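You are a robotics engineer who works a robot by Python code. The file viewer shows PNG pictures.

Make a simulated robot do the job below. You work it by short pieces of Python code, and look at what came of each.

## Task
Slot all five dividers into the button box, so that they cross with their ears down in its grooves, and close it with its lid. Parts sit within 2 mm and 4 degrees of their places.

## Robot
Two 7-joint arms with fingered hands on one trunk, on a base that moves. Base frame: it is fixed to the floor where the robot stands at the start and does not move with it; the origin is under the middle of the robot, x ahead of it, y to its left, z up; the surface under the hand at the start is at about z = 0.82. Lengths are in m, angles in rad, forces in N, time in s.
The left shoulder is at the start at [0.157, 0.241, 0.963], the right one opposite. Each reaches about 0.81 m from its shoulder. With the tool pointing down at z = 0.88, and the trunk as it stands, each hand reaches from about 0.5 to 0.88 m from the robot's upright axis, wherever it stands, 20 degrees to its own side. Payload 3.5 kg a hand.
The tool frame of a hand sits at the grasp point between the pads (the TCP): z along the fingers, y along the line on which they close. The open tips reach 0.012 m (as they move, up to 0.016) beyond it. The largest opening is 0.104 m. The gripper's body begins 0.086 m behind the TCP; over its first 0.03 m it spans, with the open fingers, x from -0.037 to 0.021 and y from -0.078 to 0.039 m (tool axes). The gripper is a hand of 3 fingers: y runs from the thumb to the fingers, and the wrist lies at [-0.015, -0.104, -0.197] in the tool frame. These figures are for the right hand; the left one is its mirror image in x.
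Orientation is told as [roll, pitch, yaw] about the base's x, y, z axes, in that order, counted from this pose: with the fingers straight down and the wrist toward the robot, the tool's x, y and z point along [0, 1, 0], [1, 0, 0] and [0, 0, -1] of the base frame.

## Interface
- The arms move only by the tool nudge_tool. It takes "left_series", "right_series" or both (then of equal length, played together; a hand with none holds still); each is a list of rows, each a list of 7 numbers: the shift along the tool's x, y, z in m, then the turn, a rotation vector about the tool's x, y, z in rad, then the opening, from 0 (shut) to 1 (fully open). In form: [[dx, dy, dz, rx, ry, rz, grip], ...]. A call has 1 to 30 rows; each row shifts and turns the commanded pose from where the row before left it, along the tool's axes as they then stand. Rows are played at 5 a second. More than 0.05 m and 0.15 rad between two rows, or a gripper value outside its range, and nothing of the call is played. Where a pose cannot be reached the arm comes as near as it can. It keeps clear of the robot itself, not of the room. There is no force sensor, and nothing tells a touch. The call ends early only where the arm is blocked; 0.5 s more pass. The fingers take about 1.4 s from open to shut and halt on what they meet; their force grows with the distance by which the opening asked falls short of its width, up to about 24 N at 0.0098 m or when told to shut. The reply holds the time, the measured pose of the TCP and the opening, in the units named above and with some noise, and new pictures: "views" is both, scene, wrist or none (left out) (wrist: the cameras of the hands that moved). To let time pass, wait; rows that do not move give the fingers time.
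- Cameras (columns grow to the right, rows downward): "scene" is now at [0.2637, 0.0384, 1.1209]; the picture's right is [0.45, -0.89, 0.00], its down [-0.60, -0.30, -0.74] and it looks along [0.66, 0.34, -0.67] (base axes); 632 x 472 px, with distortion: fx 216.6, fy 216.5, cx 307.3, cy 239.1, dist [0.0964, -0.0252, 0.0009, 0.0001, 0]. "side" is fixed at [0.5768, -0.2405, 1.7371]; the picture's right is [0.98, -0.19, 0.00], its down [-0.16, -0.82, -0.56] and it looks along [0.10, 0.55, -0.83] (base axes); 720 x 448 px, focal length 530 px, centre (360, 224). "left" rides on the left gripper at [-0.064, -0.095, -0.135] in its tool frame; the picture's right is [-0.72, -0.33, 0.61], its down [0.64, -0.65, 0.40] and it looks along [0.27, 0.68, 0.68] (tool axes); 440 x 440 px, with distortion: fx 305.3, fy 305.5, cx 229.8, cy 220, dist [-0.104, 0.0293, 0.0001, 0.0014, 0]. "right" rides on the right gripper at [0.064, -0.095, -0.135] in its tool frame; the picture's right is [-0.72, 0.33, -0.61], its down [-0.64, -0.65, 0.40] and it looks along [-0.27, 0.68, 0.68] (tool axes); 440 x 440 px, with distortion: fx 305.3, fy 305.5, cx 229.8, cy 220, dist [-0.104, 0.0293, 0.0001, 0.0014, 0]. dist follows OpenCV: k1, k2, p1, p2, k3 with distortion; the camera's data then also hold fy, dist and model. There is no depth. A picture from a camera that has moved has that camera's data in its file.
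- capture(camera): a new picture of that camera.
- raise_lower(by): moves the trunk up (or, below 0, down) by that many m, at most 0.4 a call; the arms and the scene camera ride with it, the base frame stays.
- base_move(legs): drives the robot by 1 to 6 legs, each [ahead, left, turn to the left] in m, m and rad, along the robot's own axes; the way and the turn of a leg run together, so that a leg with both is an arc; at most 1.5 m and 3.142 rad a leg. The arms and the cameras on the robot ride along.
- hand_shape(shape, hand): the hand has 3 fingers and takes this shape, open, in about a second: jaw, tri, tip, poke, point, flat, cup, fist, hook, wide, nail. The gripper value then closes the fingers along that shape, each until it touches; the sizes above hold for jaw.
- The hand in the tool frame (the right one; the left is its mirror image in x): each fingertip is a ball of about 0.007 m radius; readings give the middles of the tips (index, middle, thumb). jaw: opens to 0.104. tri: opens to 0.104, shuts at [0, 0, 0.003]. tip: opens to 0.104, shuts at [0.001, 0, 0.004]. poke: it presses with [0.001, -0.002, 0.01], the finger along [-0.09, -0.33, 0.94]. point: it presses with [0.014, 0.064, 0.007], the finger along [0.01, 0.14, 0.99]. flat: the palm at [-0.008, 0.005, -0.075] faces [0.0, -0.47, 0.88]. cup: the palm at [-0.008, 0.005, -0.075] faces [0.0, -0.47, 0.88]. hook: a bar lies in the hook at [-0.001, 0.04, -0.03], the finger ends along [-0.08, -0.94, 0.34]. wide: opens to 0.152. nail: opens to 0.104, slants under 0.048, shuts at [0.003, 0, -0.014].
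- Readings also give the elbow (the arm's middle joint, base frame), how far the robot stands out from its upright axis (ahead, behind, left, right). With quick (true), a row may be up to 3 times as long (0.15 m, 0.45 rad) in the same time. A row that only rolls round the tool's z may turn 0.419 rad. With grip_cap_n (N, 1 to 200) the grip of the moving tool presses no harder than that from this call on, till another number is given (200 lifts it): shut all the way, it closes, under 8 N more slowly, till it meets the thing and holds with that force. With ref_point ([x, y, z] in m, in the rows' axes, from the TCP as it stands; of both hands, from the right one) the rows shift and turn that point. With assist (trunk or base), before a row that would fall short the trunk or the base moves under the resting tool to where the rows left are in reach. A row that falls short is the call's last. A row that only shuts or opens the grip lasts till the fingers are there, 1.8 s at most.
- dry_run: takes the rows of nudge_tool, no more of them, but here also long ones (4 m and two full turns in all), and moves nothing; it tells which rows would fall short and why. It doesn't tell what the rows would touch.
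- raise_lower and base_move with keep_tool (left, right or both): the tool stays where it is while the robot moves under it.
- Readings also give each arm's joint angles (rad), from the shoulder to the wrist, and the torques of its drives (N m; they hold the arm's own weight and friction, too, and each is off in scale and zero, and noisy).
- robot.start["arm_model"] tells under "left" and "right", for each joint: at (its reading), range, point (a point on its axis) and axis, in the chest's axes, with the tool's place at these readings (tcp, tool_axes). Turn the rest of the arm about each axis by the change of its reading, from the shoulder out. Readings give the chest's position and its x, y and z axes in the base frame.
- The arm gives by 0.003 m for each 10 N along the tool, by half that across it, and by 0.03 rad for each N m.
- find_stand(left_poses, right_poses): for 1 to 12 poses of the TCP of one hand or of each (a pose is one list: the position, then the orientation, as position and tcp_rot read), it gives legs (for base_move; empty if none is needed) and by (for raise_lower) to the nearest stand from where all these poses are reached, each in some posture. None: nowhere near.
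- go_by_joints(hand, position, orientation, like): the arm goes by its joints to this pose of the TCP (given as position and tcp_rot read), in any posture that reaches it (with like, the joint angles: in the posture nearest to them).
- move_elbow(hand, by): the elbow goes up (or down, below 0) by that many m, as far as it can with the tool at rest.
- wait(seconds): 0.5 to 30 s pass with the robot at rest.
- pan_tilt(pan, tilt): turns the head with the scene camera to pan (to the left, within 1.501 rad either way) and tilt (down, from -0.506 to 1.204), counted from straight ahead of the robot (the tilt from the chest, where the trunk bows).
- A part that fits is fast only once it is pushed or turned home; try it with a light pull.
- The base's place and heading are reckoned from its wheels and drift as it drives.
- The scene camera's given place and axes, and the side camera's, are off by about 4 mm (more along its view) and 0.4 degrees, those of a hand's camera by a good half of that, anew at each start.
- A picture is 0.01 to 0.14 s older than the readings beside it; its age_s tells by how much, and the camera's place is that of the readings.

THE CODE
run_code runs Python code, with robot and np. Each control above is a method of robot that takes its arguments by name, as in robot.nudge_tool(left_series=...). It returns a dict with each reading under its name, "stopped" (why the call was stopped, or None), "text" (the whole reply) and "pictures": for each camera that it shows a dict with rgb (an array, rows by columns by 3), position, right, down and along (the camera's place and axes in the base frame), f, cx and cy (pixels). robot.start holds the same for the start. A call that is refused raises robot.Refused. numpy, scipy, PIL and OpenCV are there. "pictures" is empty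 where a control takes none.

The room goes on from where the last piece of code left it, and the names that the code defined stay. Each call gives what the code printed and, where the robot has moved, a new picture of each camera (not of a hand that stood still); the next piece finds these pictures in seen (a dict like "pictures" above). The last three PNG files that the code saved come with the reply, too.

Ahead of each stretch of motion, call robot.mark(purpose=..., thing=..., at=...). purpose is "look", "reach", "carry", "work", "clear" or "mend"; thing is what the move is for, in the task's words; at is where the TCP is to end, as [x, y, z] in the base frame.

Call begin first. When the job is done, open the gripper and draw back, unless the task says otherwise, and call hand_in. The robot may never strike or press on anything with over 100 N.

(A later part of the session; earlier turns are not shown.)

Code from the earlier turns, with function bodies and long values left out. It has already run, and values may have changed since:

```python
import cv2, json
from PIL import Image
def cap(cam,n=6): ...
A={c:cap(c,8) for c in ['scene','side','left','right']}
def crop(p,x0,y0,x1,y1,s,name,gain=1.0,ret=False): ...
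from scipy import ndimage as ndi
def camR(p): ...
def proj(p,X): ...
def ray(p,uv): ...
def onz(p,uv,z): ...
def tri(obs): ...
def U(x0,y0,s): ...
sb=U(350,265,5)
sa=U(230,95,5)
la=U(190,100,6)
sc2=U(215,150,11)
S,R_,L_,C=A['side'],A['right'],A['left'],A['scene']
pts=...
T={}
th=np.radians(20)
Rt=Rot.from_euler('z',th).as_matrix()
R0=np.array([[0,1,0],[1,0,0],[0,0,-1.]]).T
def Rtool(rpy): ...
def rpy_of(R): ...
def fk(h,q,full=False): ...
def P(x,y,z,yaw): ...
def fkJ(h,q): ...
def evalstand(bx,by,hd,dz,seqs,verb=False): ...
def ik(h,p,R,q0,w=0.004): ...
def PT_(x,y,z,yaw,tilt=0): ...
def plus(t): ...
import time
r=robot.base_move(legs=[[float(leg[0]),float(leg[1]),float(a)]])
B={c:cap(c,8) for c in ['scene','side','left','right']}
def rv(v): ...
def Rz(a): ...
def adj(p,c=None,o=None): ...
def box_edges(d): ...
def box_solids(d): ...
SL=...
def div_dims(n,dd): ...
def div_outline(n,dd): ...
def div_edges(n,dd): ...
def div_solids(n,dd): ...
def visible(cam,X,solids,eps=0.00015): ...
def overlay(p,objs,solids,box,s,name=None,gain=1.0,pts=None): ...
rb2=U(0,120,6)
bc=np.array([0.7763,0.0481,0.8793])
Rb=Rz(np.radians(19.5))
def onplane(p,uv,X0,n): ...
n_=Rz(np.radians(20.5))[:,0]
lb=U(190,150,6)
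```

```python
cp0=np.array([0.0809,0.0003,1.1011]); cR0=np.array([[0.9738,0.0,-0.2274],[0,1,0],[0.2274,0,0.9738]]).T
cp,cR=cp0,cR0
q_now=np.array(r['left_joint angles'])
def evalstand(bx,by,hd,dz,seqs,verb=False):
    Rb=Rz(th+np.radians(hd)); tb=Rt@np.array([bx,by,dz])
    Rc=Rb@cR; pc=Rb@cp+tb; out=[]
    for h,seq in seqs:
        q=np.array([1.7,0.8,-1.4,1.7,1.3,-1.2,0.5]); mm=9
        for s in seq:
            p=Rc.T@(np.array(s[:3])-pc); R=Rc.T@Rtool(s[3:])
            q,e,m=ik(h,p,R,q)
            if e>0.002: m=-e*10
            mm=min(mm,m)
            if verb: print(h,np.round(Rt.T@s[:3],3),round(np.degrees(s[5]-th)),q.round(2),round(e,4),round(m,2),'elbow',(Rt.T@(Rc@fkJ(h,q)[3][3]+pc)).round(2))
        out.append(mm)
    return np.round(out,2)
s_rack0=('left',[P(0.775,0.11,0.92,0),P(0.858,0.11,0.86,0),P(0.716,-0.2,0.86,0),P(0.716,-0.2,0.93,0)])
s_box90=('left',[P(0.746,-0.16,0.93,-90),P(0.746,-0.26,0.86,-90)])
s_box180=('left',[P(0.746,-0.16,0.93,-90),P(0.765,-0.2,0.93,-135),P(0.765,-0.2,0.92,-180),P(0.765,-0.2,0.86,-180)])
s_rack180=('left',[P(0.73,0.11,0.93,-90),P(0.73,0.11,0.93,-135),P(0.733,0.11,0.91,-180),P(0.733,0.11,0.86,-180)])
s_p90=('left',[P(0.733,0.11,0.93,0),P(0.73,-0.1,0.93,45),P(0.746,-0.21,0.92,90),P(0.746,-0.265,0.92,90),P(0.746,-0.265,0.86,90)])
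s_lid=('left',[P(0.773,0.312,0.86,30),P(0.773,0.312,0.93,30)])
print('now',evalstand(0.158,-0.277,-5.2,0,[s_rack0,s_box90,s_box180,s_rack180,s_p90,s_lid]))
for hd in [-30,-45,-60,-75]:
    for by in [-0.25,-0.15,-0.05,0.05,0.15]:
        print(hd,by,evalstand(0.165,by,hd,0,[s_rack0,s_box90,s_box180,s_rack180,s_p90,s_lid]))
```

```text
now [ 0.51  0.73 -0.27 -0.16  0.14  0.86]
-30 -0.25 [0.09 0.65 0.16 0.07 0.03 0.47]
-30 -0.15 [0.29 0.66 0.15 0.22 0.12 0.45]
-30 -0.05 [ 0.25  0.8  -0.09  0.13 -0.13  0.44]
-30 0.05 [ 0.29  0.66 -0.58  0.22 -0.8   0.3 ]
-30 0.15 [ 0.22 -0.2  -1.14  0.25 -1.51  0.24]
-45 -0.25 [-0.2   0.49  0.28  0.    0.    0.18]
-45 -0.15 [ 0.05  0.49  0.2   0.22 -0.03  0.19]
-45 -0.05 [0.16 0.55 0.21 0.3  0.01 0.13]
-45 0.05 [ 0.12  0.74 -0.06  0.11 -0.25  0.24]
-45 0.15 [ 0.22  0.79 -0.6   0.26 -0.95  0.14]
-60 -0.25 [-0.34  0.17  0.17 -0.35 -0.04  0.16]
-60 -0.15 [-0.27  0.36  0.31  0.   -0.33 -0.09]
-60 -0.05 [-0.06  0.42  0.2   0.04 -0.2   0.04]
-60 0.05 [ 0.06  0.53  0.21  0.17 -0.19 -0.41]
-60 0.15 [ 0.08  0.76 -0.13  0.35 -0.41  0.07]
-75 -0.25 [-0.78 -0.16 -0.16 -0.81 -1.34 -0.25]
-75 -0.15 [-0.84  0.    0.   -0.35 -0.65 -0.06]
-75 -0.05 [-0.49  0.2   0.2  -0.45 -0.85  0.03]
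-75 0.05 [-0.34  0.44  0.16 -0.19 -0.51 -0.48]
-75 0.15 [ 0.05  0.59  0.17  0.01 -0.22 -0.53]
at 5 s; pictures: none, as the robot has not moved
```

```python
s_rack0=('left',[P(0.815,0.09,0.92,0),P(0.858,0.11,0.855,0),P(0.816,0.09,0.855,0)])
s_box0=('left',[P(0.716,-0.24,0.855,0),P(0.716,-0.24,0.92,0),P(0.765,-0.24,0.92,0)])
s_box90=('left',[P(0.74,-0.16,0.92,-90),P(0.74,-0.265,0.855,-90)])
s_box180=('left',[P(0.746,-0.16,0.93,-90),P(0.765,-0.2,0.93,-135),P(0.765,-0.24,0.92,-180),P(0.765,-0.24,0.855,-180)])
s_rack180=('left',[P(0.73,0.11,0.93,-90),P(0.73,0.11,0.93,-135),P(0.733,0.117,0.9,-180),P(0.692,0.117,0.9,-180),P(0.692,0.117,0.855,-180)])
s_rackY=('left',[P(0.73,0.11,0.93,-90),P(0.73,0.11,0.93,-135),P(0.775,0.13,0.9,-180),P(0.775,0.13,0.855,-180)])
s_lid=('left',[P(0.773,0.312,0.86,20),P(0.773,0.312,0.92,20)])
for bx in [0.14,0.165]:
 for hd in [-25,-32,-39]:
    for by in [-0.2,-0.15,-0.1,-0.05]:
        print(bx,hd,by,evalstand(bx,by,hd,0,[s_rack0,s_box0,s_box90,s_box180,s_rack180,s_rackY,s_lid]))
evalstand(0.16,-0.14,-32,0,[s_rack0,s_box0,s_box90,s_box180,s_rack180,s_rackY,s_lid],True)
```

```text
0.14 -25 -0.2 [ 0.68  0.44  0.8  -0.04  0.   -0.07  0.64]
0.14 -25 -0.15 [ 0.62  0.53  0.84 -0.2   0.05  0.    0.64]
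0.14 -25 -0.1 [ 0.59  0.54  0.88 -0.4   0.09  0.02  0.67]
0.14 -25 -0.05 [ 0.59  0.55  0.81 -0.63  0.13  0.05  0.57]
0.14 -32 -0.2 [ 0.64  0.31  0.7   0.09  0.12 -0.04  0.47]
0.14 -32 -0.15 [0.56 0.44 0.72 0.02 0.19 0.07 0.46]
0.14 -32 -0.1 [ 0.51  0.5   0.77 -0.16  0.03  0.02  0.48]
0.14 -32 -0.05 [ 0.5   0.51  0.84 -0.38  0.11  0.06  0.52]
0.14 -39 -0.2 [ 0.49  0.19  0.62  0.15  0.09 -0.06  0.32]
0.14 -39 -0.15 [0.53 0.31 0.63 0.13 0.19 0.08 0.29]
0.14 -39 -0.1 [0.47 0.44 0.66 0.06 0.24 0.15 0.3 ]
0.14 -39 -0.05 [ 0.43  0.47  0.72 -0.14  0.27  0.19  0.33]
0.165 -25 -0.2 [0.58 0.35 0.68 0.09 0.17 0.02 0.56]
0.165 -25 -0.15 [ 0.51  0.49  0.71 -0.03  0.04  0.02  0.57]
0.165 -25 -0.1 [ 0.48  0.52  0.78 -0.23  0.11  0.06  0.59]
0.165 -25 -0.05 [ 0.48  0.53  0.84 -0.46  0.16  0.1   0.47]
0.165 -32 -0.2 [0.54 0.23 0.58 0.17 0.17 0.04 0.39]
0.165 -32 -0.15 [0.46 0.36 0.6  0.14 0.23 0.14 0.38]
0.165 -32 -0.1 [0.41 0.48 0.65 0.03 0.27 0.19 0.4 ]
0.165 -32 -0.05 [ 0.39  0.5   0.73 -0.21  0.12  0.08  0.45]
0.165 -39 -0.2 [0.42 0.11 0.51 0.2  0.14 0.01 0.24]
0.165 -39 -0.15 [0.43 0.23 0.51 0.2  0.23 0.14 0.21]
0.165 -39 -0.1 [0.36 0.38 0.55 0.16 0.28 0.2  0.22]
0.165 -39 -0.05 [0.33 0.45 0.61 0.06 0.31 0.23 0.25]
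left [0.815 0.09  0.92 ] 0 [ 1.31  1.83 -1.1   2.05  1.16 -1.08  0.95] 0.0 0.47 elbow [0.5  0.29 1.13]
left [0.858 0.11  0.855] 0 [ 1.11  1.73 -1.12  1.83  1.09 -0.86  0.93] 0.0 0.69 elbow [0.53 0.27 1.12]
left [0.816 0.09  0.855] 0 [ 1.14  1.8  -1.18  2.03  0.99 -0.9   1.1 ] 0.0 0.48 elbow [0.51 0.28 1.13]
left [ 0.716 -0.24   0.855] 0 [ 1.99  0.73 -1.95  2.1   0.96 -1.53  2.01] 0.0 0.41 elbow [0.67 0.04 1.13]
left [ 0.716 -0.24   0.92 ] 0 [ 2.19  0.73 -1.95  2.11  1.15 -1.55  1.95] 0.0 0.4 elbow [0.66 0.04 1.18]
left [ 0.765 -0.24   0.92 ] 0 [ 2.11  0.77 -1.89  1.95  1.1  -1.5   1.77] 0.0 0.5 elbow [0.67 0.05 1.16]
left [ 0.74 -0.16  0.92] -90 [ 1.57  1.26 -1.23  1.88  1.81 -1.12 -0.45] 0.0 0.63 elbow [0.62 0.19 1.08]
left [ 0.74  -0.265  0.855] -90 [ 1.51  0.94 -1.31  1.72  1.59 -0.99 -0.31] 0.0 0.79 elbow [0.66 0.1  1.05]
left [ 0.746 -0.16   0.93 ] -90 [ 1.61  1.25 -1.24  1.85  1.83 -1.14 -0.46] 0.0 0.66 elbow [0.62 0.18 1.08]
left [ 0.765 -0.2    0.93 ] -135 [ 1.84  0.87 -1.54  1.28  2.21 -1.52 -1.38] 0.0 0.49 elbow [0.67 0.08 1.11]
left [ 0.765 -0.24   0.92 ] -180 [ 1.96  0.39 -1.95  0.71  2.41 -1.9  -2.24] 0.0002 0.1 elbow [ 0.66 -0.07  1.13]
left [ 0.765 -0.24   0.855] -180 [ 1.83  0.38 -1.9   0.69  2.31 -1.82 -2.28] 0.0002 0.18 elbow [ 0.67 -0.07  1.1 ]
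left [0.73 0.11 0.93] -90 [ 1.65  1.87 -1.37  1.7   2.22 -1.38 -1.22] 0.0 0.63 elbow [0.48 0.29 1.11]
left [0.73 0.11 0.93] -135 [ 0.32  1.81 -0.28  1.46  2.42 -1.68 -1.99] 0.0 0.32 elbow [0.55 0.25 1.16]
left [0.733 0.117 0.9  ] -180 [-0.29  1.98  0.1   1.44  2.29 -1.78 -2.69] 0.0001 0.23 elbow [0.59 0.2  1.19]
left [0.692 0.117 0.9  ] -180 [ 0.02  1.96 -0.17  1.66  2.28 -1.72 -2.61] 0.0001 0.29 elbow [0.56 0.22 1.2 ]
left [0.692 0.117 0.855] -180 [-0.12  1.88 -0.09  1.65  2.21 -1.65 -2.6 ] 0.0 0.35 elbow [0.57 0.23 1.17]
left [0.73 0.11 0.93] -90 [ 1.65  1.87 -1.37  1.7   2.22 -1.38 -1.22] 0.0 0.63 elbow [0.48 0.29 1.11]
left [0.73 0.11 0.93] -135 [ 0.32  1.81 -0.28  1.46  2.42 -1.68 -1.99] 0.0 0.32 elbow [0.55 0.25 1.16]
left [0.775 0.13  0.9  ] -180 [-0.58  2.02  0.34  1.16  2.28 -1.86 -2.83] 0.0002 0.14 elbow [0.62 0.17 1.17]
left [0.775 0.13  0.855] -180 [-0.76  1.99  0.45  1.14  2.25 -1.78 -2.84] 0.0002 0.16 elbow [0.62 0.17 1.15]
left [0.773 0.312 0.86 ] 20 [ 1.32  2.14 -1.53  1.78  1.25 -0.65  0.84] 0.0 0.42 elbow [0.41 0.3  1.16]
left [0.773 0.312 0.92 ] 20 [ 1.7   2.17 -1.47  1.79  1.26 -1.03  0.63] 0.0 0.4 elbow [0.39 0.31 1.11]
at 5 s; pictures: none, as the robot has not moved
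```

```python
cur=np.array([0.2455,-0.2065,np.radians(14.9)])
tgt=Rt@np.array([0.16,-0.118,0]); a=np.radians(20-38)-cur[2]
d=Rz(cur[2]).T@np.r_[tgt[:2]-cur[:2],0]
V=np.array([[np.sin(a)/a,-(1-np.cos(a))/a],[(1-np.cos(a))/a,np.sin(a)/a]])
leg=np.linalg.solve(V,d[:2]); print(tgt,leg,a)
robot.mark(purpose='reach',thing='dividers and button box (stand that allows the half turn)',at=list(map(float,Rt@np.array([0.725,-0.066,1.076]))))
r=robot.base_move(legs=[[float(leg[0]),float(leg[1]),float(a)]])
print(r['text'])
```

```text
[ 0.1907 -0.0562  0.    ] [-0.0597  0.1509] -0.5742133239061344
clock: 7.1
left_position: [0.7014, 0.1924, 1.0773]
left_tcp_rot: [0.001, -0.001, -0.306]
left_gripper_width: 0.1036
left_shape: jaw
left_fingertips: [[-0.0058, 0.0578, 0.0031], [0.0111, 0.0593, 0.004], [0.0002, -0.059, 0.0021]]
left_joint angles: [2.557, 1.557, -1.627, 2.185, 1.604, -1.616, 0.628]
left_joint torques: [5.33, -5.31, 5.92, -1.35, -0.33, 0.4, 0.08]
left_elbow: [0.4701, 0.4267, 1.1195]
right_position: [0.639, -0.1998, 1.1466]
right_tcp_rot: [-0.002, 0.001, -0.304]
right_gripper_width: 0.1036
right_shape: jaw
right_fingertips: [[0.0057, 0.0576, 0.0025], [-0.0115, 0.0593, 0.0035], [0.0001, -0.0589, 0.0017]]
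right_joint angles: [2.361, 0.25, -1.349, 1.705, -1.627, 1.78, -1.7]
right_joint torques: [12.57, 0.44, 3.06, -3.88, -0.61, -0.09, 0.07]
right_elbow: [0.4372, -0.4333, 1.2617]
trunk travel left (down, up): [-0.195, 0.559]
robot x, y, heading: [0.1909, -0.0526, -0.303]
stands out: [0.548, 0.24, 0.606, 0.347]
chest position: [0.2667, -0.0774, 1.1008]
chest axes: [[0.929, -0.2924, -0.2267], [0.3003, 0.9539, 0.0002], [0.2162, -0.0682, 0.974]]
head pan, tilt: [0.471, 0.737]
at 7 s; pictures: scene, right, left, side
```

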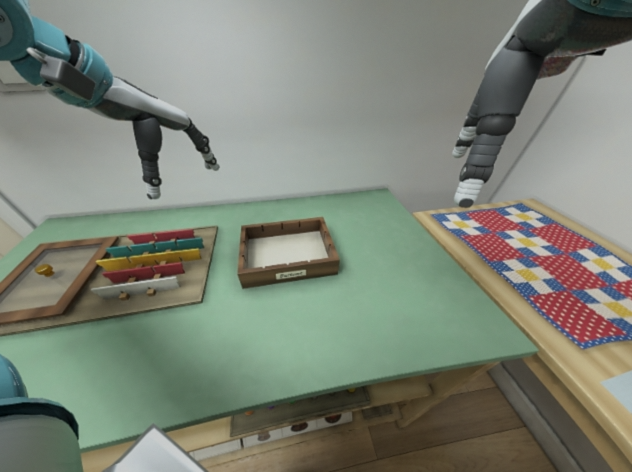

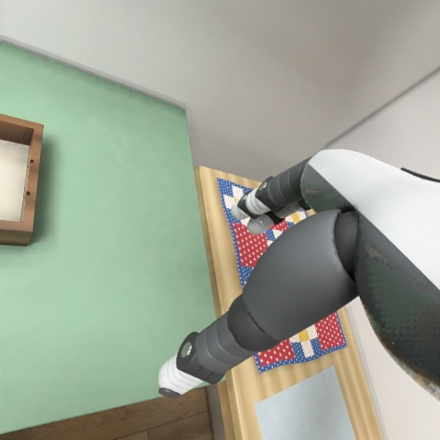

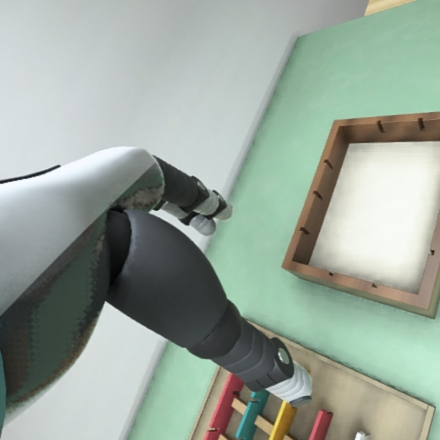

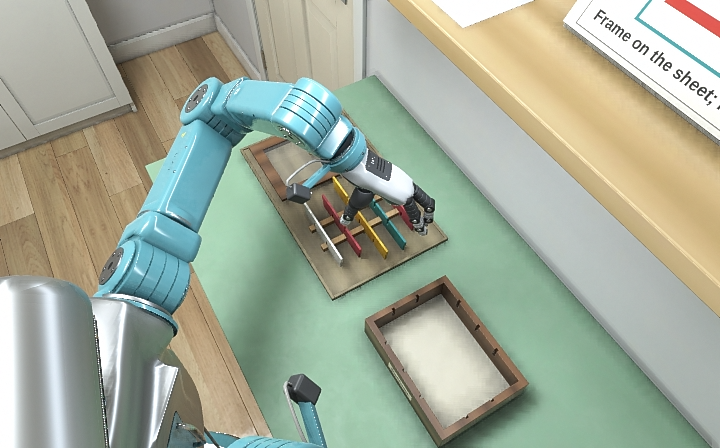

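```python
Cc={c:cap(c,8) for c in ['scene','side','left','right']}
def box_edges(d):
    W,Lb,wall,H,fl,gw,gd,gh=d[:8]; GX=d[8:10]; GY=d[10:13]; w,l=W/2,Lb/2; wi,li=w-wall,l-wall; E=[]
    def add(a,b,n): E.append((a,b,n))
    for s in (1,-1):
        add((s*w,-l,0),(s*w,l,0),'o'); add((-w,s*l,0),(w,s*l,0),'o')
        add((s*w,-l,-H),(s*w,l,-H),'b'); add((-w,s*l,-H),(w,s*l,-H),'b')
        add((s*wi,-li,-fl),(s*wi,li,-fl),'f'); add((-wi,s*li,-fl),(wi,s*li,-fl),'f')
        for t in (1,-1): add((s*w,t*l,0),(s*w,t*l,-H),'v')
        ys=[-li]+[g+k*gw/2 for g in GY for k in(-1,1)]+[li]
        for i in range(0,8,2): add((s*wi,ys[i],0),(s*wi,ys[i+1],0),'i')
        for y in ys[1:-1]:
            add((s*wi,y,0),(s*wi,y,-gh),'g'); add((s*wi,y,0),(s*(wi+gd),y,0),'gt')
        for y in GY:
            add((s*(wi+gd),y-gw/2,0),(s*(wi+gd),y+gw/2,0),'gt'); add((s*wi,y-gw/2,-gh),(s*wi,y+gw/2,-gh),'gb')
        xs=[-wi]+[g+k*gw/2 for g in GX for k in(-1,1)]+[wi]
        for i in range(0,6,2): add((xs[i],s*li,0),(xs[i+1],s*li,0),'i')
        for x in xs[1:-1]:
            add((x,s*li,0),(x,s*li,-gh),'g'); add((x,s*li,0),(x,s*(li+gd),0),'gt')
        for x in GX:
            add((x-gw/2,s*(li+gd),0),(x+gw/2,s*(li+gd),0),'gt'); add((x-gw/2,s*li,-gh),(x+gw/2,s*li,-gh),'gb')
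    return np.array([e[0] for e in E],float),np.array([e[1] for e in E],float),[e[2] for e in E]
# divider frames are as they go in the box: +y = box left (long) or box far (short)
SL={'teal':'uuu','yellow':'udd','red1':'du','red2':'du','white':'dd'}
def div_spec(n,Z):
    Ll,Ls,tk,Hd,el,eh,sw,sd=Z['dd']; lg=len(SL[n])==3
    return (Ll if lg else Ls)/2,tk/2,Hd,el,eh,sw,sd,list(zip(Z['bd'][10:13] if lg else Z['bd'][8:10],SL[n]))
def div_edges(n,Z):
    l,t,Hd,el,eh,sw,sd,sl=div_spec(n,Z); o=[(-l,0)]
    for y,u in sl:
        if u=='u': o+=[(y-sw/2,0),(y-sw/2,-sd),(y+sw/2,-sd),(y+sw/2,0)]
    o+=[(l,0),(l,-eh),(l-el,-eh),(l-el,-Hd)]
    for y,u in sl[::-1]:
        if u=='d': o+=[(y+sw/2,-Hd),(y+sw/2,-Hd+sd),(y-sw/2,-Hd+sd),(y-sw/2,-Hd)]
    o+=[(-l+el,-Hd),(-l+el,-eh),(-l,-eh)]
    a=[];b=[];g=[]
    for i in range(len(o)):
        p,q=o[i],o[(i+1)%len(o)]
        for s in (1,-1):
            a.append((s*t,)+p); b.append((s*t,)+q); g.append('top' if p[1]==0 and q[1]==0 else 'bot' if p[1]==q[1]==-Hd else 'vert' if p[0]==q[0] else 'h')
        a.append((-t,)+p); b.append((t,)+p); g.append('x')
    return np.array(a,float),np.array(b,float),g
def div_solids(n,Z):
    l,t,Hd,el,eh,sw,sd,sl=div_spec(n,Z); out=[((-t,-l,-eh),(t,-l+el+0.001,0)),((-t,l-el-0.001,-eh),(t,l,0))]
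    y=-l+el
    for c,u in sl:
        out.append(((-t,y,-Hd),(t,c-sw/2,0))); y=c+sw/2
        out.append(((-t,y-sw-0.001,-Hd if u=='u' else -Hd+sd),(t,y+0.001,-sd if u=='u' else 0)))
    out.append(((-t,y,-Hd),(t,l-el,0))); return out
def poseR(v): return Rz(v[3])@rv([0,v[4],0])@rv([v[5],0,0]),np.array(v[:3])   # x,y,z,yaw,lean(about y),pitch(about x)
def edges_of(kind,Z): return box_edges(Z['bd']) if kind=='box' else lid_edges(Z) if kind=='lid' else div_edges(kind,Z)
def solids_of(kind,Z): return box_solids(Z['bd']) if kind=='box' else lid_solids(Z) if kind=='lid' else div_solids(kind,Z)
Z={'bd':np.array([170,230,12,56,50,5.5,5,25,-32,18.6,-43.6,5.8,60.3])/1000,'dd':np.array([214,156,4,36,5,12,5,18])/1000,
   'box':np.array([0.7763,0.0481,0.8793,np.radians(19.6),0,0])}
for n,a,b,fl in [('white','wL','wR',1),('red1','r1L','r1R',1),('yellow','yL','yR',1),('teal','tL','tR',0),('red2','r2L','r2R',0)]:
    c=(T[a]+T[b])/2; Z['rack_'+n]=np.r_[c[:2],0.862,np.radians(20.5)+np.pi*fl,0,0]
for c in ['left','right','scene','side']: Z['m_'+c]=np.zeros(6)
Z['epA']=np.zeros(3);Z['epB']=np.zeros(3);Z['epC']=np.zeros(3)
RACK=[(n,'rack_'+n) for n in SL]
VIEWS={}
def addview(name,p,cam,ep,objs,mask=None):
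    VIEWS[name]=dict(p=p,cam=cam,ep=ep,objs=objs,mask=mask,name=name); Z['v_'+name]=np.zeros(6)
def camof(v,Z): return adj(v['p'],Z['m_'+v['cam']]+Z['v_'+v['name']],Z[v['ep']])
def objpose(v,key,Z):
    R,t=poseR(Z[key])
    if key.startswith('held'):   # pose in the tool frame turned so that z is up
        c=adj(v['p'],Z['v_'+v['name']] ,Z[v['ep']]) if v['cam']=='left' else None
        if c is not None:
            Rc=camR(c).T; Rw=Rc@CT_R.T; tw=c['position']-Rw@CT_t
        else: Rw,tw=v['tool']
        Rw=Rw@R0.T
        return Rw@R,Rw@t+tw
    return R,t
def show(name,box,s,fn=None,gain=1.0,pts=False,extra=[]):
    v=VIEWS[name]; p=camof(v,Z); ob=v['objs']+extra
    sol=[objpose(v,k,Z)+(solids_of(n,Z),) for n,k in ob]
    return overlay(p,[(edges_of(n,Z),)+objpose(v,k,Z)+((0,255,255) if n=='box' else (0,0,255),) for n,k in ob],sol,box,s,fn,gain,v['meas_uv'] if pts else None)
def polymask(shape,polys):
    m=np.zeros(shape,np.uint8)
    for q in polys: cv2.fillPoly(m,[np.array(q,np.int32)],1)
    return m>0
ML=polymask((440,440),[[(0,172),(130,140),(165,152),(200,170),(240,205),(215,243),(195,238),(230,295),(290,335),(318,378),(315,410),(290,410),(240,395),(185,355),(150,330),(108,305),(70,370),(0,440)]])
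MR=polymask((440,440),[[(440,172),(330,143),(295,155),(260,172),(225,205),(245,240),(262,240),(228,292),(178,330),(152,370),(158,402),(185,402),(225,380),(285,345),(355,300),(385,360),(440,405)]])
MS=polymask((472,632),[[(0,0),(130,60),(225,140),(225,205),(135,205),(120,125),(0,100)],[(440,215),(445,100),(520,0),(632,0),(632,60),(530,100),(490,215)]])
allo=[('box','box')]+RACK
addview('Aside',A['side'],'side','epA',allo); addview('Ascene',A['scene'],'scene','epA',allo)
addview('Aleft',A['left'],'left','epA',allo,ML); addview('Aright',A['right'],'right','epA',allo,MR)
addview('Bscene',B['scene'],'scene','epB',allo,MS); addview('Bleft',B['left'],'left','epB',allo,ML); addview('Bright',B['right'],'right','epB',allo,MR)
addview('Cscene',Cc['scene'],'scene','epC',allo,MS); addview('Cleft',Cc['left'],'left','epC',allo,ML); addview('Cright',Cc['right'],'right','epC',allo,MR)
show('Cleft',(260,100,440,440),3.5,'a.png'); show('Bleft',(190,80,440,360),4,'b.png'); show('Cscene',(80,205,350,310),5,'c.png',1.2)
```

```text
at 7 s; pictures: a.png, b.png, c.png
```

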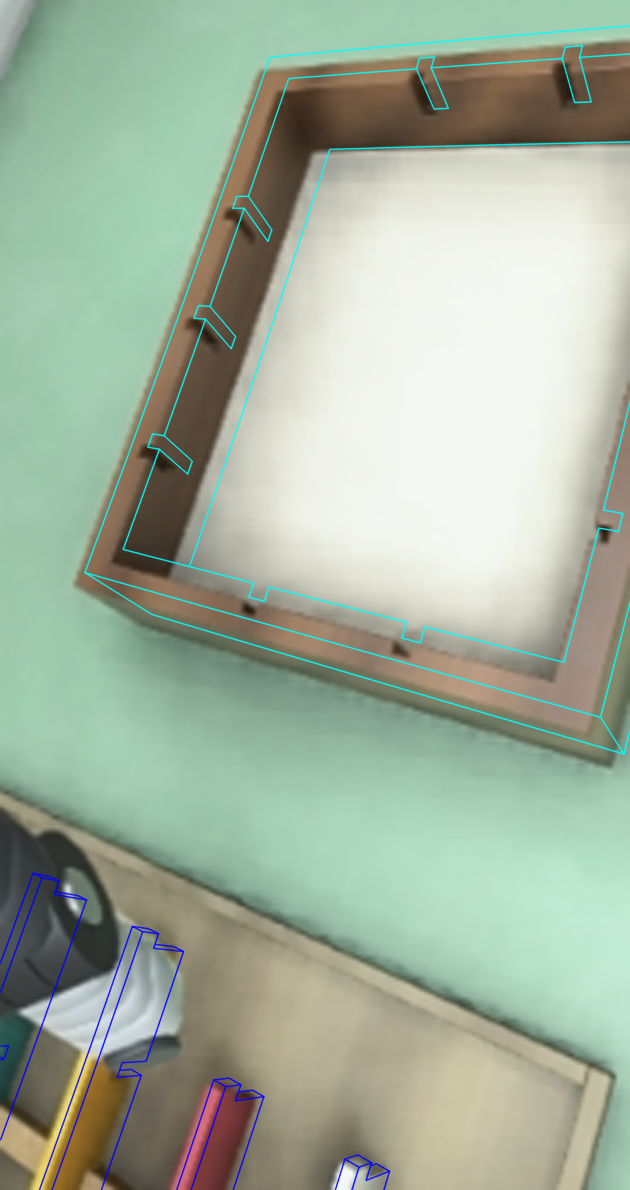

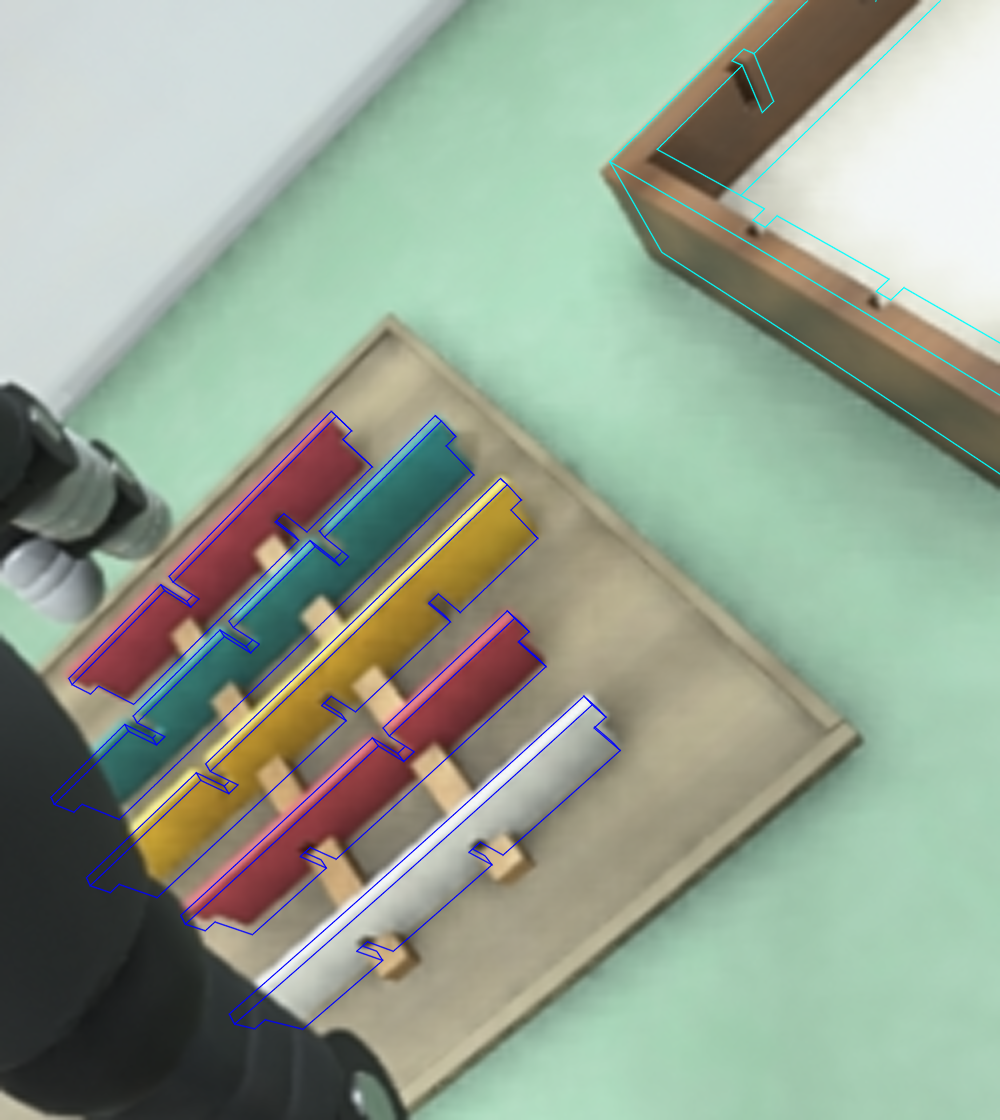

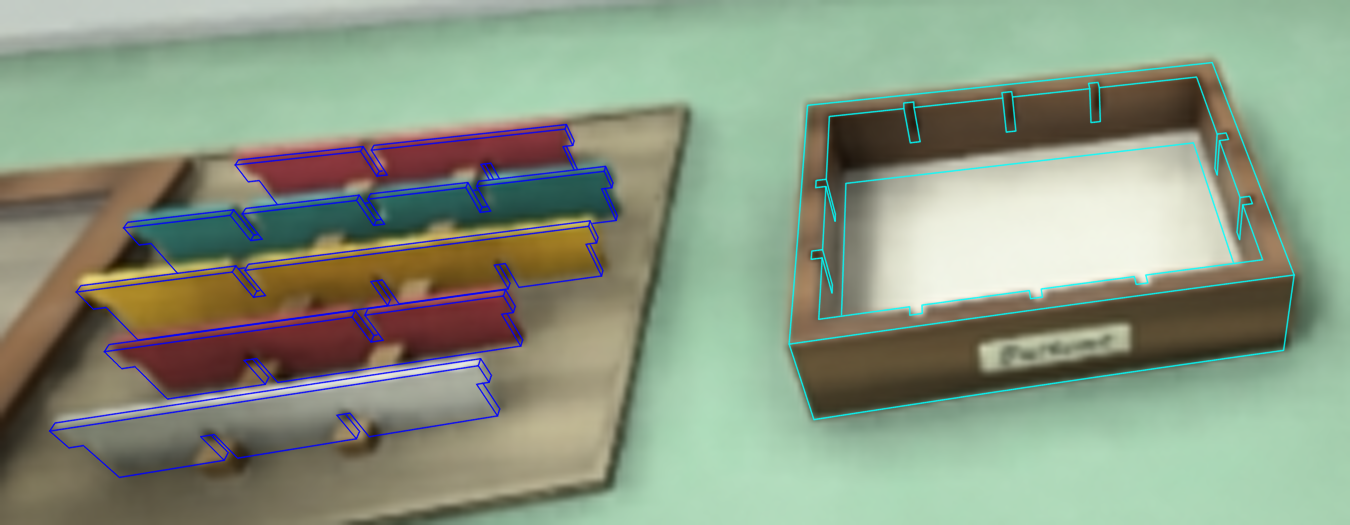

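```python
def sample_img(v,uv):
    if 'spl' not in v:
        im=np.asarray(v['p']['rgb'],np.float32)
        v['spl']=[ndi.spline_filter(im[:,:,k],3,output=np.float32,mode='nearest') for k in range(3)]
    co=[uv[...,1].ravel()-0.5,uv[...,0].ravel()-0.5]
    return np.stack([ndi.map_coordinates(s,co,order=3,prefilter=False,mode='nearest') for s in v['spl']],-1).reshape(uv.shape[:-1]+(3,))
def measure(v,rad,groups=None,step=2.0,thr=6,minsep=2.0):
    p=camof(v,Z); H_,W_=p['rgb'].shape[:2]
    sol=[objpose(v,k,Z)+(solids_of(n,Z),) for n,k in v['objs']+v.get('occ',[])]
    recs=[];allp=[]
    for oi,(n,k) in enumerate(v['objs']):
        a,b,g=edges_of(n,Z); R,t=objpose(v,k,Z); a=a@R.T+t; b=b@R.T+t
        for i in range(len(a)):
            if min((a[i]-p['position'])@p['along'],(b[i]-p['position'])@p['along'])<0.03: continue
            ca=(np.array([a[i],b[i]])-p['position'])@camR(p).T; e=ca[:,:2]/ca[:,2:]*p['f']; Lp=np.linalg.norm(e[1]-e[0])
            m=max(2,int(min(Lp,900)/0.7)); s=(np.arange(m)+0.5)/m; X=a[i]+s[:,None]*(b[i]-a[i]); c=(X-p['position'])@camR(p).T
            ok=visible(p['position'],X,sol)&(np.hypot(c[:,0],c[:,1])/c[:,2]<(1.9 if v['cam']=='scene' else 1.2))
            if not ok.any(): continue
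            uv=proj(p,X); tg=proj(p,X+1e-4*(b[i]-a[i])/np.linalg.norm(b[i]-a[i]))-uv; tg/=np.linalg.norm(tg,axis=1)[:,None]+1e-12
            allp.append(np.c_[uv[ok],tg[ok]])
            if Lp<3 or (groups and g[i] not in groups) or g[i] in v.get('skip',()): continue
            st=max(1,int(round((step if Lp<40 else 2*step)/0.7))); idx=np.arange((m%st)//2+st//2 if m>st else m//2,m,st)
            inner=ndi.binary_erosion(ok,iterations=2) if m>5 else ok
            for j in idx:
                if inner[j] and 4<uv[j,0]<W_-4 and 4<uv[j,1]<H_-4 and not (v['mask'] is not None and v['mask'][int(uv[j,1]),int(uv[j,0])]): recs.append((oi,i,s[j],*uv[j],*tg[j]))
    if not recs: v['meas']=None; v['meas_uv']=np.zeros((0,2)); return 0
    recs=np.array(recs); allp=np.vstack(allp); uv=recs[:,3:5]; tg=recs[:,5:7]; nr=np.c_[-tg[:,1],tg[:,0]]
    from scipy.spatial import cKDTree
    tr=cKDTree(allp[:,:2]); lim=np.zeros((len(uv),2)); keep=np.ones(len(uv),bool)
    for j,L in enumerate(tr.query_ball_point(uv,2*rad+2)):
        d=allp[L,:2]-uv[j]; dn=d@nr[j]; dt=d@tg[j]; m=(np.abs(dt)<0.8)&(np.abs(dn)>0.15); dn=dn[m]
        if len(dn) and np.abs(dn).min()<minsep: keep[j]=False
        lim[j]=[max([-rad]+list(dn[dn<0]/2)),min([rad]+list(dn[dn>0]/2))]
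    off=np.arange(-rad-1,rad+1.01,0.125)
    pr=np.mean([sample_img(v,uv[:,None]+off[None,:,None]*nr[:,None]+w*tg[:,None]) for w in(-0.7,0,0.7)],0)
    G=np.linalg.norm(pr[:,8:]-pr[:,:-8],axis=2); o=off[4:-4]
    pk=np.zeros_like(G,bool); pk[:,1:-1]=(G[:,1:-1]>=G[:,2:])&(G[:,1:-1]>G[:,:-2]); pk&=(o[None]>lim[:,:1])&(o[None]<lim[:,1:])
    sc_=np.where(pk,G*np.exp(-0.5*(o/rad)**2)[None],0); j=sc_.argmax(1); I=np.arange(len(j)); j=np.clip(j,1,len(o)-2)
    g0=G[I,j]; keep&=(sc_[I,j]>thr)
    dl=0.5*(G[I,j-1]-G[I,j+1])/np.minimum(G[I,j-1]-2*g0+G[I,j+1],-1e-6)
    q=uv+nr*(o[j]+0.125*np.clip(dl,-1,1))[:,None]
    v['meas']=dict(oi=recs[keep,0].astype(int),ei=recs[keep,1].astype(int),s=recs[keep,2],q=q[keep],n=nr[keep],w=np.minimum(1,g0[keep]/25)); v['meas_uv']=q[keep]
    return keep.sum()
def resid(v,Z,cache):
    m=v['meas']
    if m is None: return np.zeros(0)
    X=np.zeros((len(m['s']),3))
    for oi,(n,k) in enumerate(v['objs']):
        I=m['oi']==oi
        if not I.any(): continue
        if n not in cache: cache[n]=edges_of(n,Z)
        a,b,_=cache[n]; R,t=objpose(v,k,Z); e=m['ei'][I]
        X[I]=(a[e]+m['s'][I,None]*(b[e]-a[e]))@R.T+t
    return ((proj(camof(v,Z),X)-m['q'])*m['n']).sum(1)
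dg=np.pi/180
def prior_sig(k):
    if k in SIG: return SIG[k]
    if k.startswith('m_'): return np.r_[.004,.004,.006,.4*dg,.4*dg,.4*dg]*(0.6 if k in('m_left','m_right') else 1)
    if k.startswith('v_'): return np.r_[.0005,.0005,.0005,.002,.002,.002]
    if k.startswith('ep'): return np.r_[.005,.005,.01]
    if k=='box': return np.r_[.02,.02,.02,.1,1e-5,1e-5]
    if k.startswith('rack'): return np.r_[.02,.02,.02,.1,.03,.001]
    if k.startswith('held'): return np.r_[.02,.02,.02,.2,.2,.2]
    return np.ones(len(Z[k]))*0.004
SIG={}; Z0={k:v.copy() for k,v in Z.items()}
def solve(names,keys,iters=2,sig=0.6,cs=0.5):
    keys=list(keys); off=np.cumsum([0]+[len(Z[k]) for k in keys]); N=off[-1]
    for k in keys:
        if k not in Z0: Z0[k]=Z[k].copy()
    ps=np.concatenate([prior_sig(k) for k in keys]); z0=np.concatenate([Z0[k] for k in keys])
    for it in range(iters):
        z=np.concatenate([Z[k] for k in keys]); Hh=np.diag(1/ps**2); gg=(z-z0)/ps**2; cache={}
        r0={n:resid(VIEWS[n],Z,cache) for n in names}; J={n:np.zeros((len(r0[n]),N)) for n in names}
        for ki,k in enumerate(keys):
            for j in range(len(Z[k])):
                Z2=dict(Z); Z2[k]=Z[k].copy(); Z2[k][j]+=1e-6; c2={} if k in('bd','dd','ld') else cache
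                for n in names:
                    v=VIEWS[n]
                    if k in('bd','dd','ld','m_'+v['cam'],'v_'+n,v['ep']) or k in [o[1] for o in v['objs']]:
                        J[n][:,off[ki]+j]=(resid(v,Z2,c2)-r0[n])/1e-6
        dz=np.zeros(N)
        for inner in range(5):
            H2=Hh.copy(); g2=gg.copy()
            for n in names:
                if not len(r0[n]): continue
                rr=r0[n]+J[n]@dz; w=VIEWS[n]['meas']['w']/(1+(rr/cs)**2)/sig**2*VIEWS[n].get('wt',1)
                H2+=J[n].T@(J[n]*w[:,None]); g2+=J[n].T@(w*r0[n])
            dz=-np.linalg.solve(H2,g2)
        for ki,k in enumerate(keys): Z[k]=Z[k]+dz[off[ki]:off[ki+1]]
    cov=np.sqrt(np.diag(np.linalg.inv(H2))); cache={}
    return {n:(len(r0[n]),round(float(np.median(np.abs(resid(VIEWS[n],Z,cache)))),2) if len(r0[n]) else None) for n in names},{k:cov[off[i]:off[i+1]] for i,k in enumerate(keys)}
Z['bd'][4]=0.044; Z['dd'][3]=0.032; Z['dd'][7]=0.016; Z0={k:v.copy() for k,v in Z.items()}
names=list(VIEWS); t0=time.time()
for n in names: VIEWS[n]['objs']=[('box','box')]
camkeys=['m_left','m_right','m_scene','m_side','epA','epB']+['v_'+n for n in names if n!='Aside']
for rad in (8,4,2.5):
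    for n in names: measure(VIEWS[n],rad,groups=['o','b','v'] if rad>3 else ['o','b','v','i','f'],minsep=0.5)
    st,cov=solve(names,['box']+camkeys,cs=rad/3); print(st,time.time()-t0)
for n in names: VIEWS[n]['objs']=allo
for k in ['box','m_left','m_right','m_scene','m_side','epA','epB']: print(k,Z[k])
show('Cleft',(260,100,440,440),3.5,'a.png'); show('Bleft',(190,80,440,360),4,'b.png'); show('Cscene',(80,205,350,310),5,'c.png',1.2)
```

```text
{'Aside': (175, 0.14), 'Ascene': (128, 0.2), 'Aleft': (98, 2.18), 'Aright': (149, 0.25), 'Bscene': (103, 0.24), 'Bleft': (100, 0.22), 'Bright': (145, 0.57), 'Cscene': (97, 0.23), 'Cleft': (135, 0.67), 'Cright': (66, 0.14)} 1.5959811210632324
{'Aside': (173, 0.12), 'Ascene': (130, 0.21), 'Aleft': (99, 0.49), 'Aright': (158, 0.16), 'Bscene': (103, 0.17), 'Bleft': (101, 0.16), 'Bright': (147, 0.12), 'Cscene': (97, 0.19), 'Cleft': (159, 0.12), 'Cright': (70, 0.08)} 2.4722094535827637
{'Aside': (379, 0.13), 'Ascene': (250, 0.19), 'Aleft': (230, 0.24), 'Aright': (326, 0.18), 'Bscene': (227, 0.16), 'Bleft': (209, 0.2), 'Bright': (361, 0.15), 'Cscene': (212, 0.19), 'Cleft': (353, 0.19), 'Cright': (146, 0.22)} 3.5686538219451904
box [ 0.7717  0.0488  0.8788  0.344  -0.     -0.    ]
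m_left [ 0.0005 -0.0035 -0.0033 -0.0024  0.01   -0.0002]
m_right [-0.0026  0.0006 -0.004  -0.0071 -0.0051 -0.0059]
m_scene [-0.0003 -0.0011  0.0036 -0.0085 -0.005   0.003 ]
m_side [ 0.0028  0.0001  0.0104  0.0011 -0.0086  0.0063]
epA [ 0.0032 -0.0022  0.0012]
epB [-0.0026  0.0039  0.0011]
at 7 s; pictures: a.png, b.png, c.png
```

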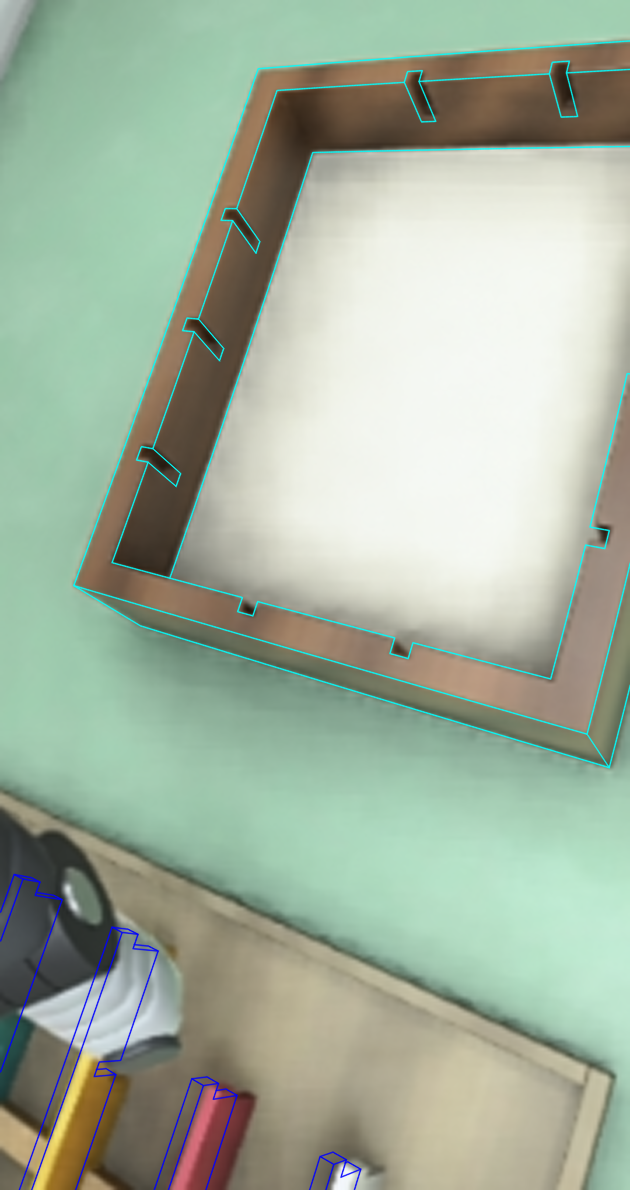

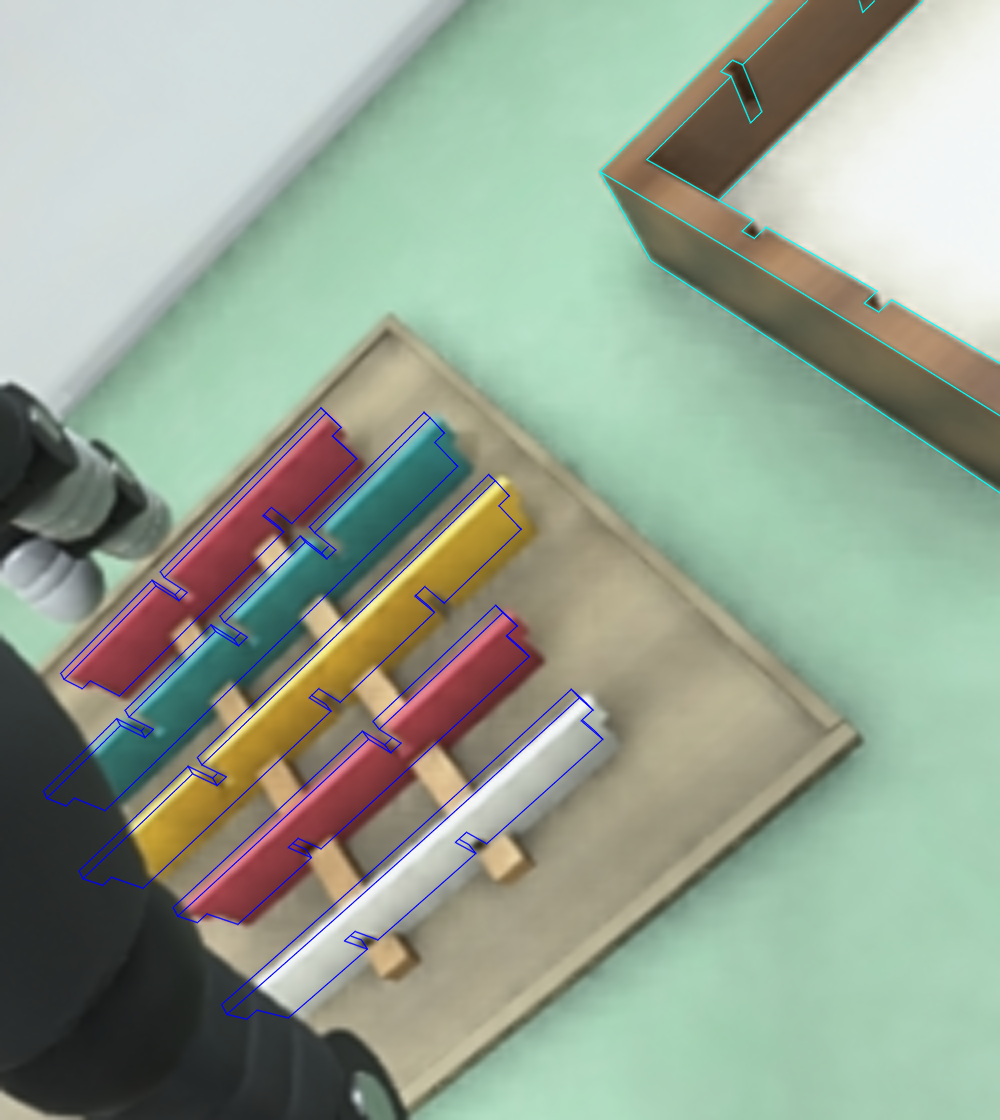

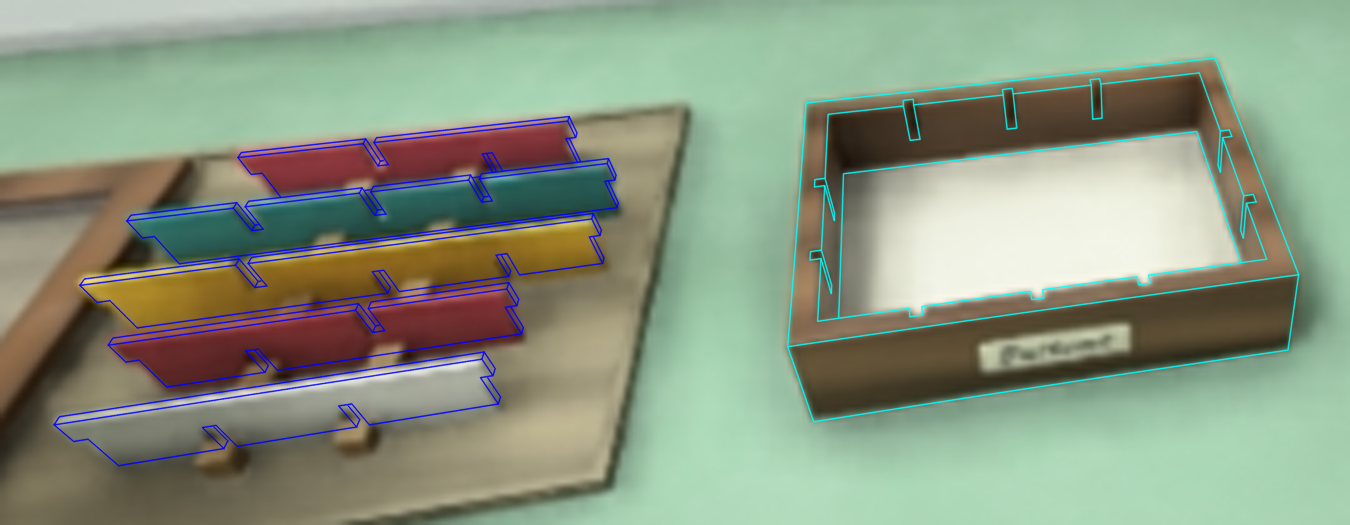

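```python
cams={id(S):'Aside',id(R_):'Aright',id(L_):'Aleft',id(C):'Ascene'}
lb4=U(190,80,4); cs5=U(80,205,5); cl=U(260,100,3.5)
ext={'wR':[('Bleft',lb(884,624)),('Cleft',cl(348,1160))],'r1R':[('Bleft',lb(765,496)),('Cleft',cl(222,1086))],'yR':[('Bleft',lb(756,297))],'tR':[('Bleft',lb(660,206))],'r2R':[('Bleft',lb(495,208))],'r2L':[('Bleft',lb(104,598))],'r1L':[('Bleft',lb(280,948))]}
for k in ['wL','wR','r1L','r1R','yL','yR','tL','tR','r2L','r2R']:
    o=[(camof(VIEWS[cams[id(p)]],Z),uv) for p,uv in pts[k]]+[(camof(VIEWS[n],Z),uv) for n,uv in ext.get(k,[])]
    T[k],e=tri(o); print(k,T[k],*e)
for n,a,b,fl in [('white','wL','wR',1),('red1','r1L','r1R',1),('yellow','yL','yR',1),('teal','tL','tR',0),('red2','r2L','r2R',0)]:
    c=(T[a]+T[b])/2; d=T[a]-T[b]; Z['rack_'+n]=np.r_[c,np.arctan2(-d[0],d[1])+np.pi*fl,0,0]; Z0['rack_'+n]=Z['rack_'+n].copy()
rk=[k for _,k in RACK]
for rad,ms in ((3.5,0.5),(2.5,1),(2,1.5),(1.5,1.5),(1.5,1.5)):
    for n in names: measure(VIEWS[n],rad,minsep=ms)
    st,cov=solve(names,['box']+rk+camkeys+(['bd','dd'] if rad<3 else []),cs=rad/3); print(st)
for k in ['box','m_left','m_right','m_scene','m_side','epA','epB']+rk: print(k,Z[k],cov[k])
print(Z['bd']*1000,Z['dd']*1000)
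show('Aleft',(200,110,350,255),7,'a.png'); show('Bleft',(190,170,360,340),6,'b.png'); show('Aside',(295,160,425,275),8,'c.png')
```

```text
wL [0.5837 0.4059 0.8661] [-0.2 -0.2] [0.  0.5] [ 0.5 -0.1]
wR [0.6361 0.2617 0.8655] [-0.2 -0.6] [-0.  -0.2] [0.2 0.3] [0.5 0.6] [ 0.1 -0.1] [-0.5  0.8]
r1L [0.6223 0.4193 0.865 ] [-0.4 -0.6] [ 0.1 -0.1] [0.4 0.4] [-0.  -0.3]
r1R [0.6739 0.2751 0.866 ] [-0.4 -0.2] [-0.  -0.6] [0.2 0.4] [-0.2  0.2] [0.7 0.4] [-1.8  0.1]
yL [0.6504 0.4607 0.8666] [-0.3 -0.3] [-0.1 -0.2] [0.3 0.3]
yR [0.723  0.2615 0.8657] [-0.1  0. ] [-0.1 -0.3] [-0.1  0.3] [ 0.1 -0.4] [ 0.2 -0. ]
tL [0.6902 0.4743 0.8652] [-0.2 -0.1] [-0.2  0.2] [0.4 0. ]
tR [0.7614 0.2755 0.8655] [-0.1 -0.2] [-0.1 -0.4] [-0.2  0.4] [0.4 0.2] [-0.2 -0.1]
r2L [0.7387 0.4601 0.8645] [-0.4 -0.3] [0.2 0.3] [-0.2 -0.5]
r2R [0.7909 0.3171 0.8637] [-0.1 -0.8] [ 0.1 -0.2] [-0.   0.3] [0.1 0.8] [-0.2 -0.4]
{'Aside': (768, 0.14), 'Ascene': (541, 0.32), 'Aleft': (742, 0.29), 'Aright': (557, 0.23), 'Bscene': (468, 0.28), 'Bleft': (727, 0.21), 'Bright': (407, 0.18), 'Cscene': (528, 0.29), 'Cleft': (548, 0.2), 'Cright': (153, 0.2)}
{'Aside': (781, 0.11), 'Ascene': (319, 0.12), 'Aleft': (725, 0.1), 'Aright': (507, 0.1), 'Bscene': (320, 0.12), 'Bleft': (711, 0.08), 'Bright': (405, 0.11), 'Cscene': (383, 0.13), 'Cleft': (537, 0.12), 'Cright': (144, 0.14)}
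{'Aside': (745, 0.1), 'Ascene': (291, 0.11), 'Aleft': (662, 0.1), 'Aright': (476, 0.1), 'Bscene': (274, 0.11), 'Bleft': (698, 0.06), 'Bright': (400, 0.1), 'Cscene': (305, 0.11), 'Cleft': (512, 0.12), 'Cright': (143, 0.13)}
{'Aside': (745, 0.1), 'Ascene': (291, 0.1), 'Aleft': (656, 0.1), 'Aright': (473, 0.09), 'Bscene': (274, 0.1), 'Bleft': (696, 0.06), 'Bright': (398, 0.1), 'Cscene': (303, 0.11), 'Cleft': (506, 0.12), 'Cright': (144, 0.13)}
{'Aside': (747, 0.1), 'Ascene': (291, 0.11), 'Aleft': (656, 0.1), 'Aright': (473, 0.1), 'Bscene': (274, 0.1), 'Bleft': (699, 0.06), 'Bright': (397, 0.1), 'Cscene': (303, 0.11), 'Cleft': (512, 0.12), 'Cright': (143, 0.13)}
box [ 0.7799  0.0498  0.8759  0.3441 -0.     -0.    ] [0.0021 0.0017 0.0024 0.0027 0.     0.    ]
m_left [-0.0005 -0.0021 -0.0013  0.003   0.0014 -0.002 ] [0.0016 0.0017 0.002  0.0019 0.0019 0.002 ]
m_right [-0.0019  0.0008 -0.0035  0.001   0.     -0.0025] [0.0016 0.0015 0.002  0.0021 0.0019 0.0021]
m_scene [ 0.0008 -0.0005  0.005  -0.0019 -0.0044  0.0017] [0.0017 0.0017 0.002  0.0017 0.0024 0.0021]
m_side [ 0.0005  0.0022  0.0001  0.0065 -0.0001  0.0003] [0.0025 0.0023 0.003  0.0019 0.0023 0.0025]
epA [ 0.0025 -0.0015  0.0008] [0.0011 0.0012 0.0018]
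epB [-0.0025  0.0021  0.0011] [0.001  0.0012 0.0018]
rack_teal [ 0.7332  0.3804  0.8626  0.3444 -0.0121 -0.    ] [0.0023 0.0023 0.0025 0.0032 0.0078 0.001 ]
rack_yellow [ 0.6938  0.3664  0.8626  3.4859  0.0071 -0.    ] [0.0022 0.0023 0.0025 0.0031 0.0074 0.001 ]
rack_red1 [ 0.6543  0.3522  0.8628  3.4858  0.0145 -0.    ] [0.0021 0.0022 0.0025 0.0032 0.0065 0.001 ]
rack_red2 [ 0.7726  0.3945  0.8628  0.3441 -0.0103 -0.    ] [0.0023 0.0024 0.0025 0.0038 0.0089 0.001 ]
rack_white [ 0.615   0.3381  0.8628  3.486   0.0162 -0.    ] [0.0021 0.0022 0.0025 0.0033 0.0066 0.001 ]
[173.058  233.0389  11.8001  54.7224  43.4293   5.038    4.5232  21.2394 -32.9447  17.7978 -44.7444   5.0882  59.8294] [214.631  154.636    4.4895  35.2628   3.5597  12.9812   5.343   18.5385]
at 7 s; pictures: a.png, b.png, c.png
```

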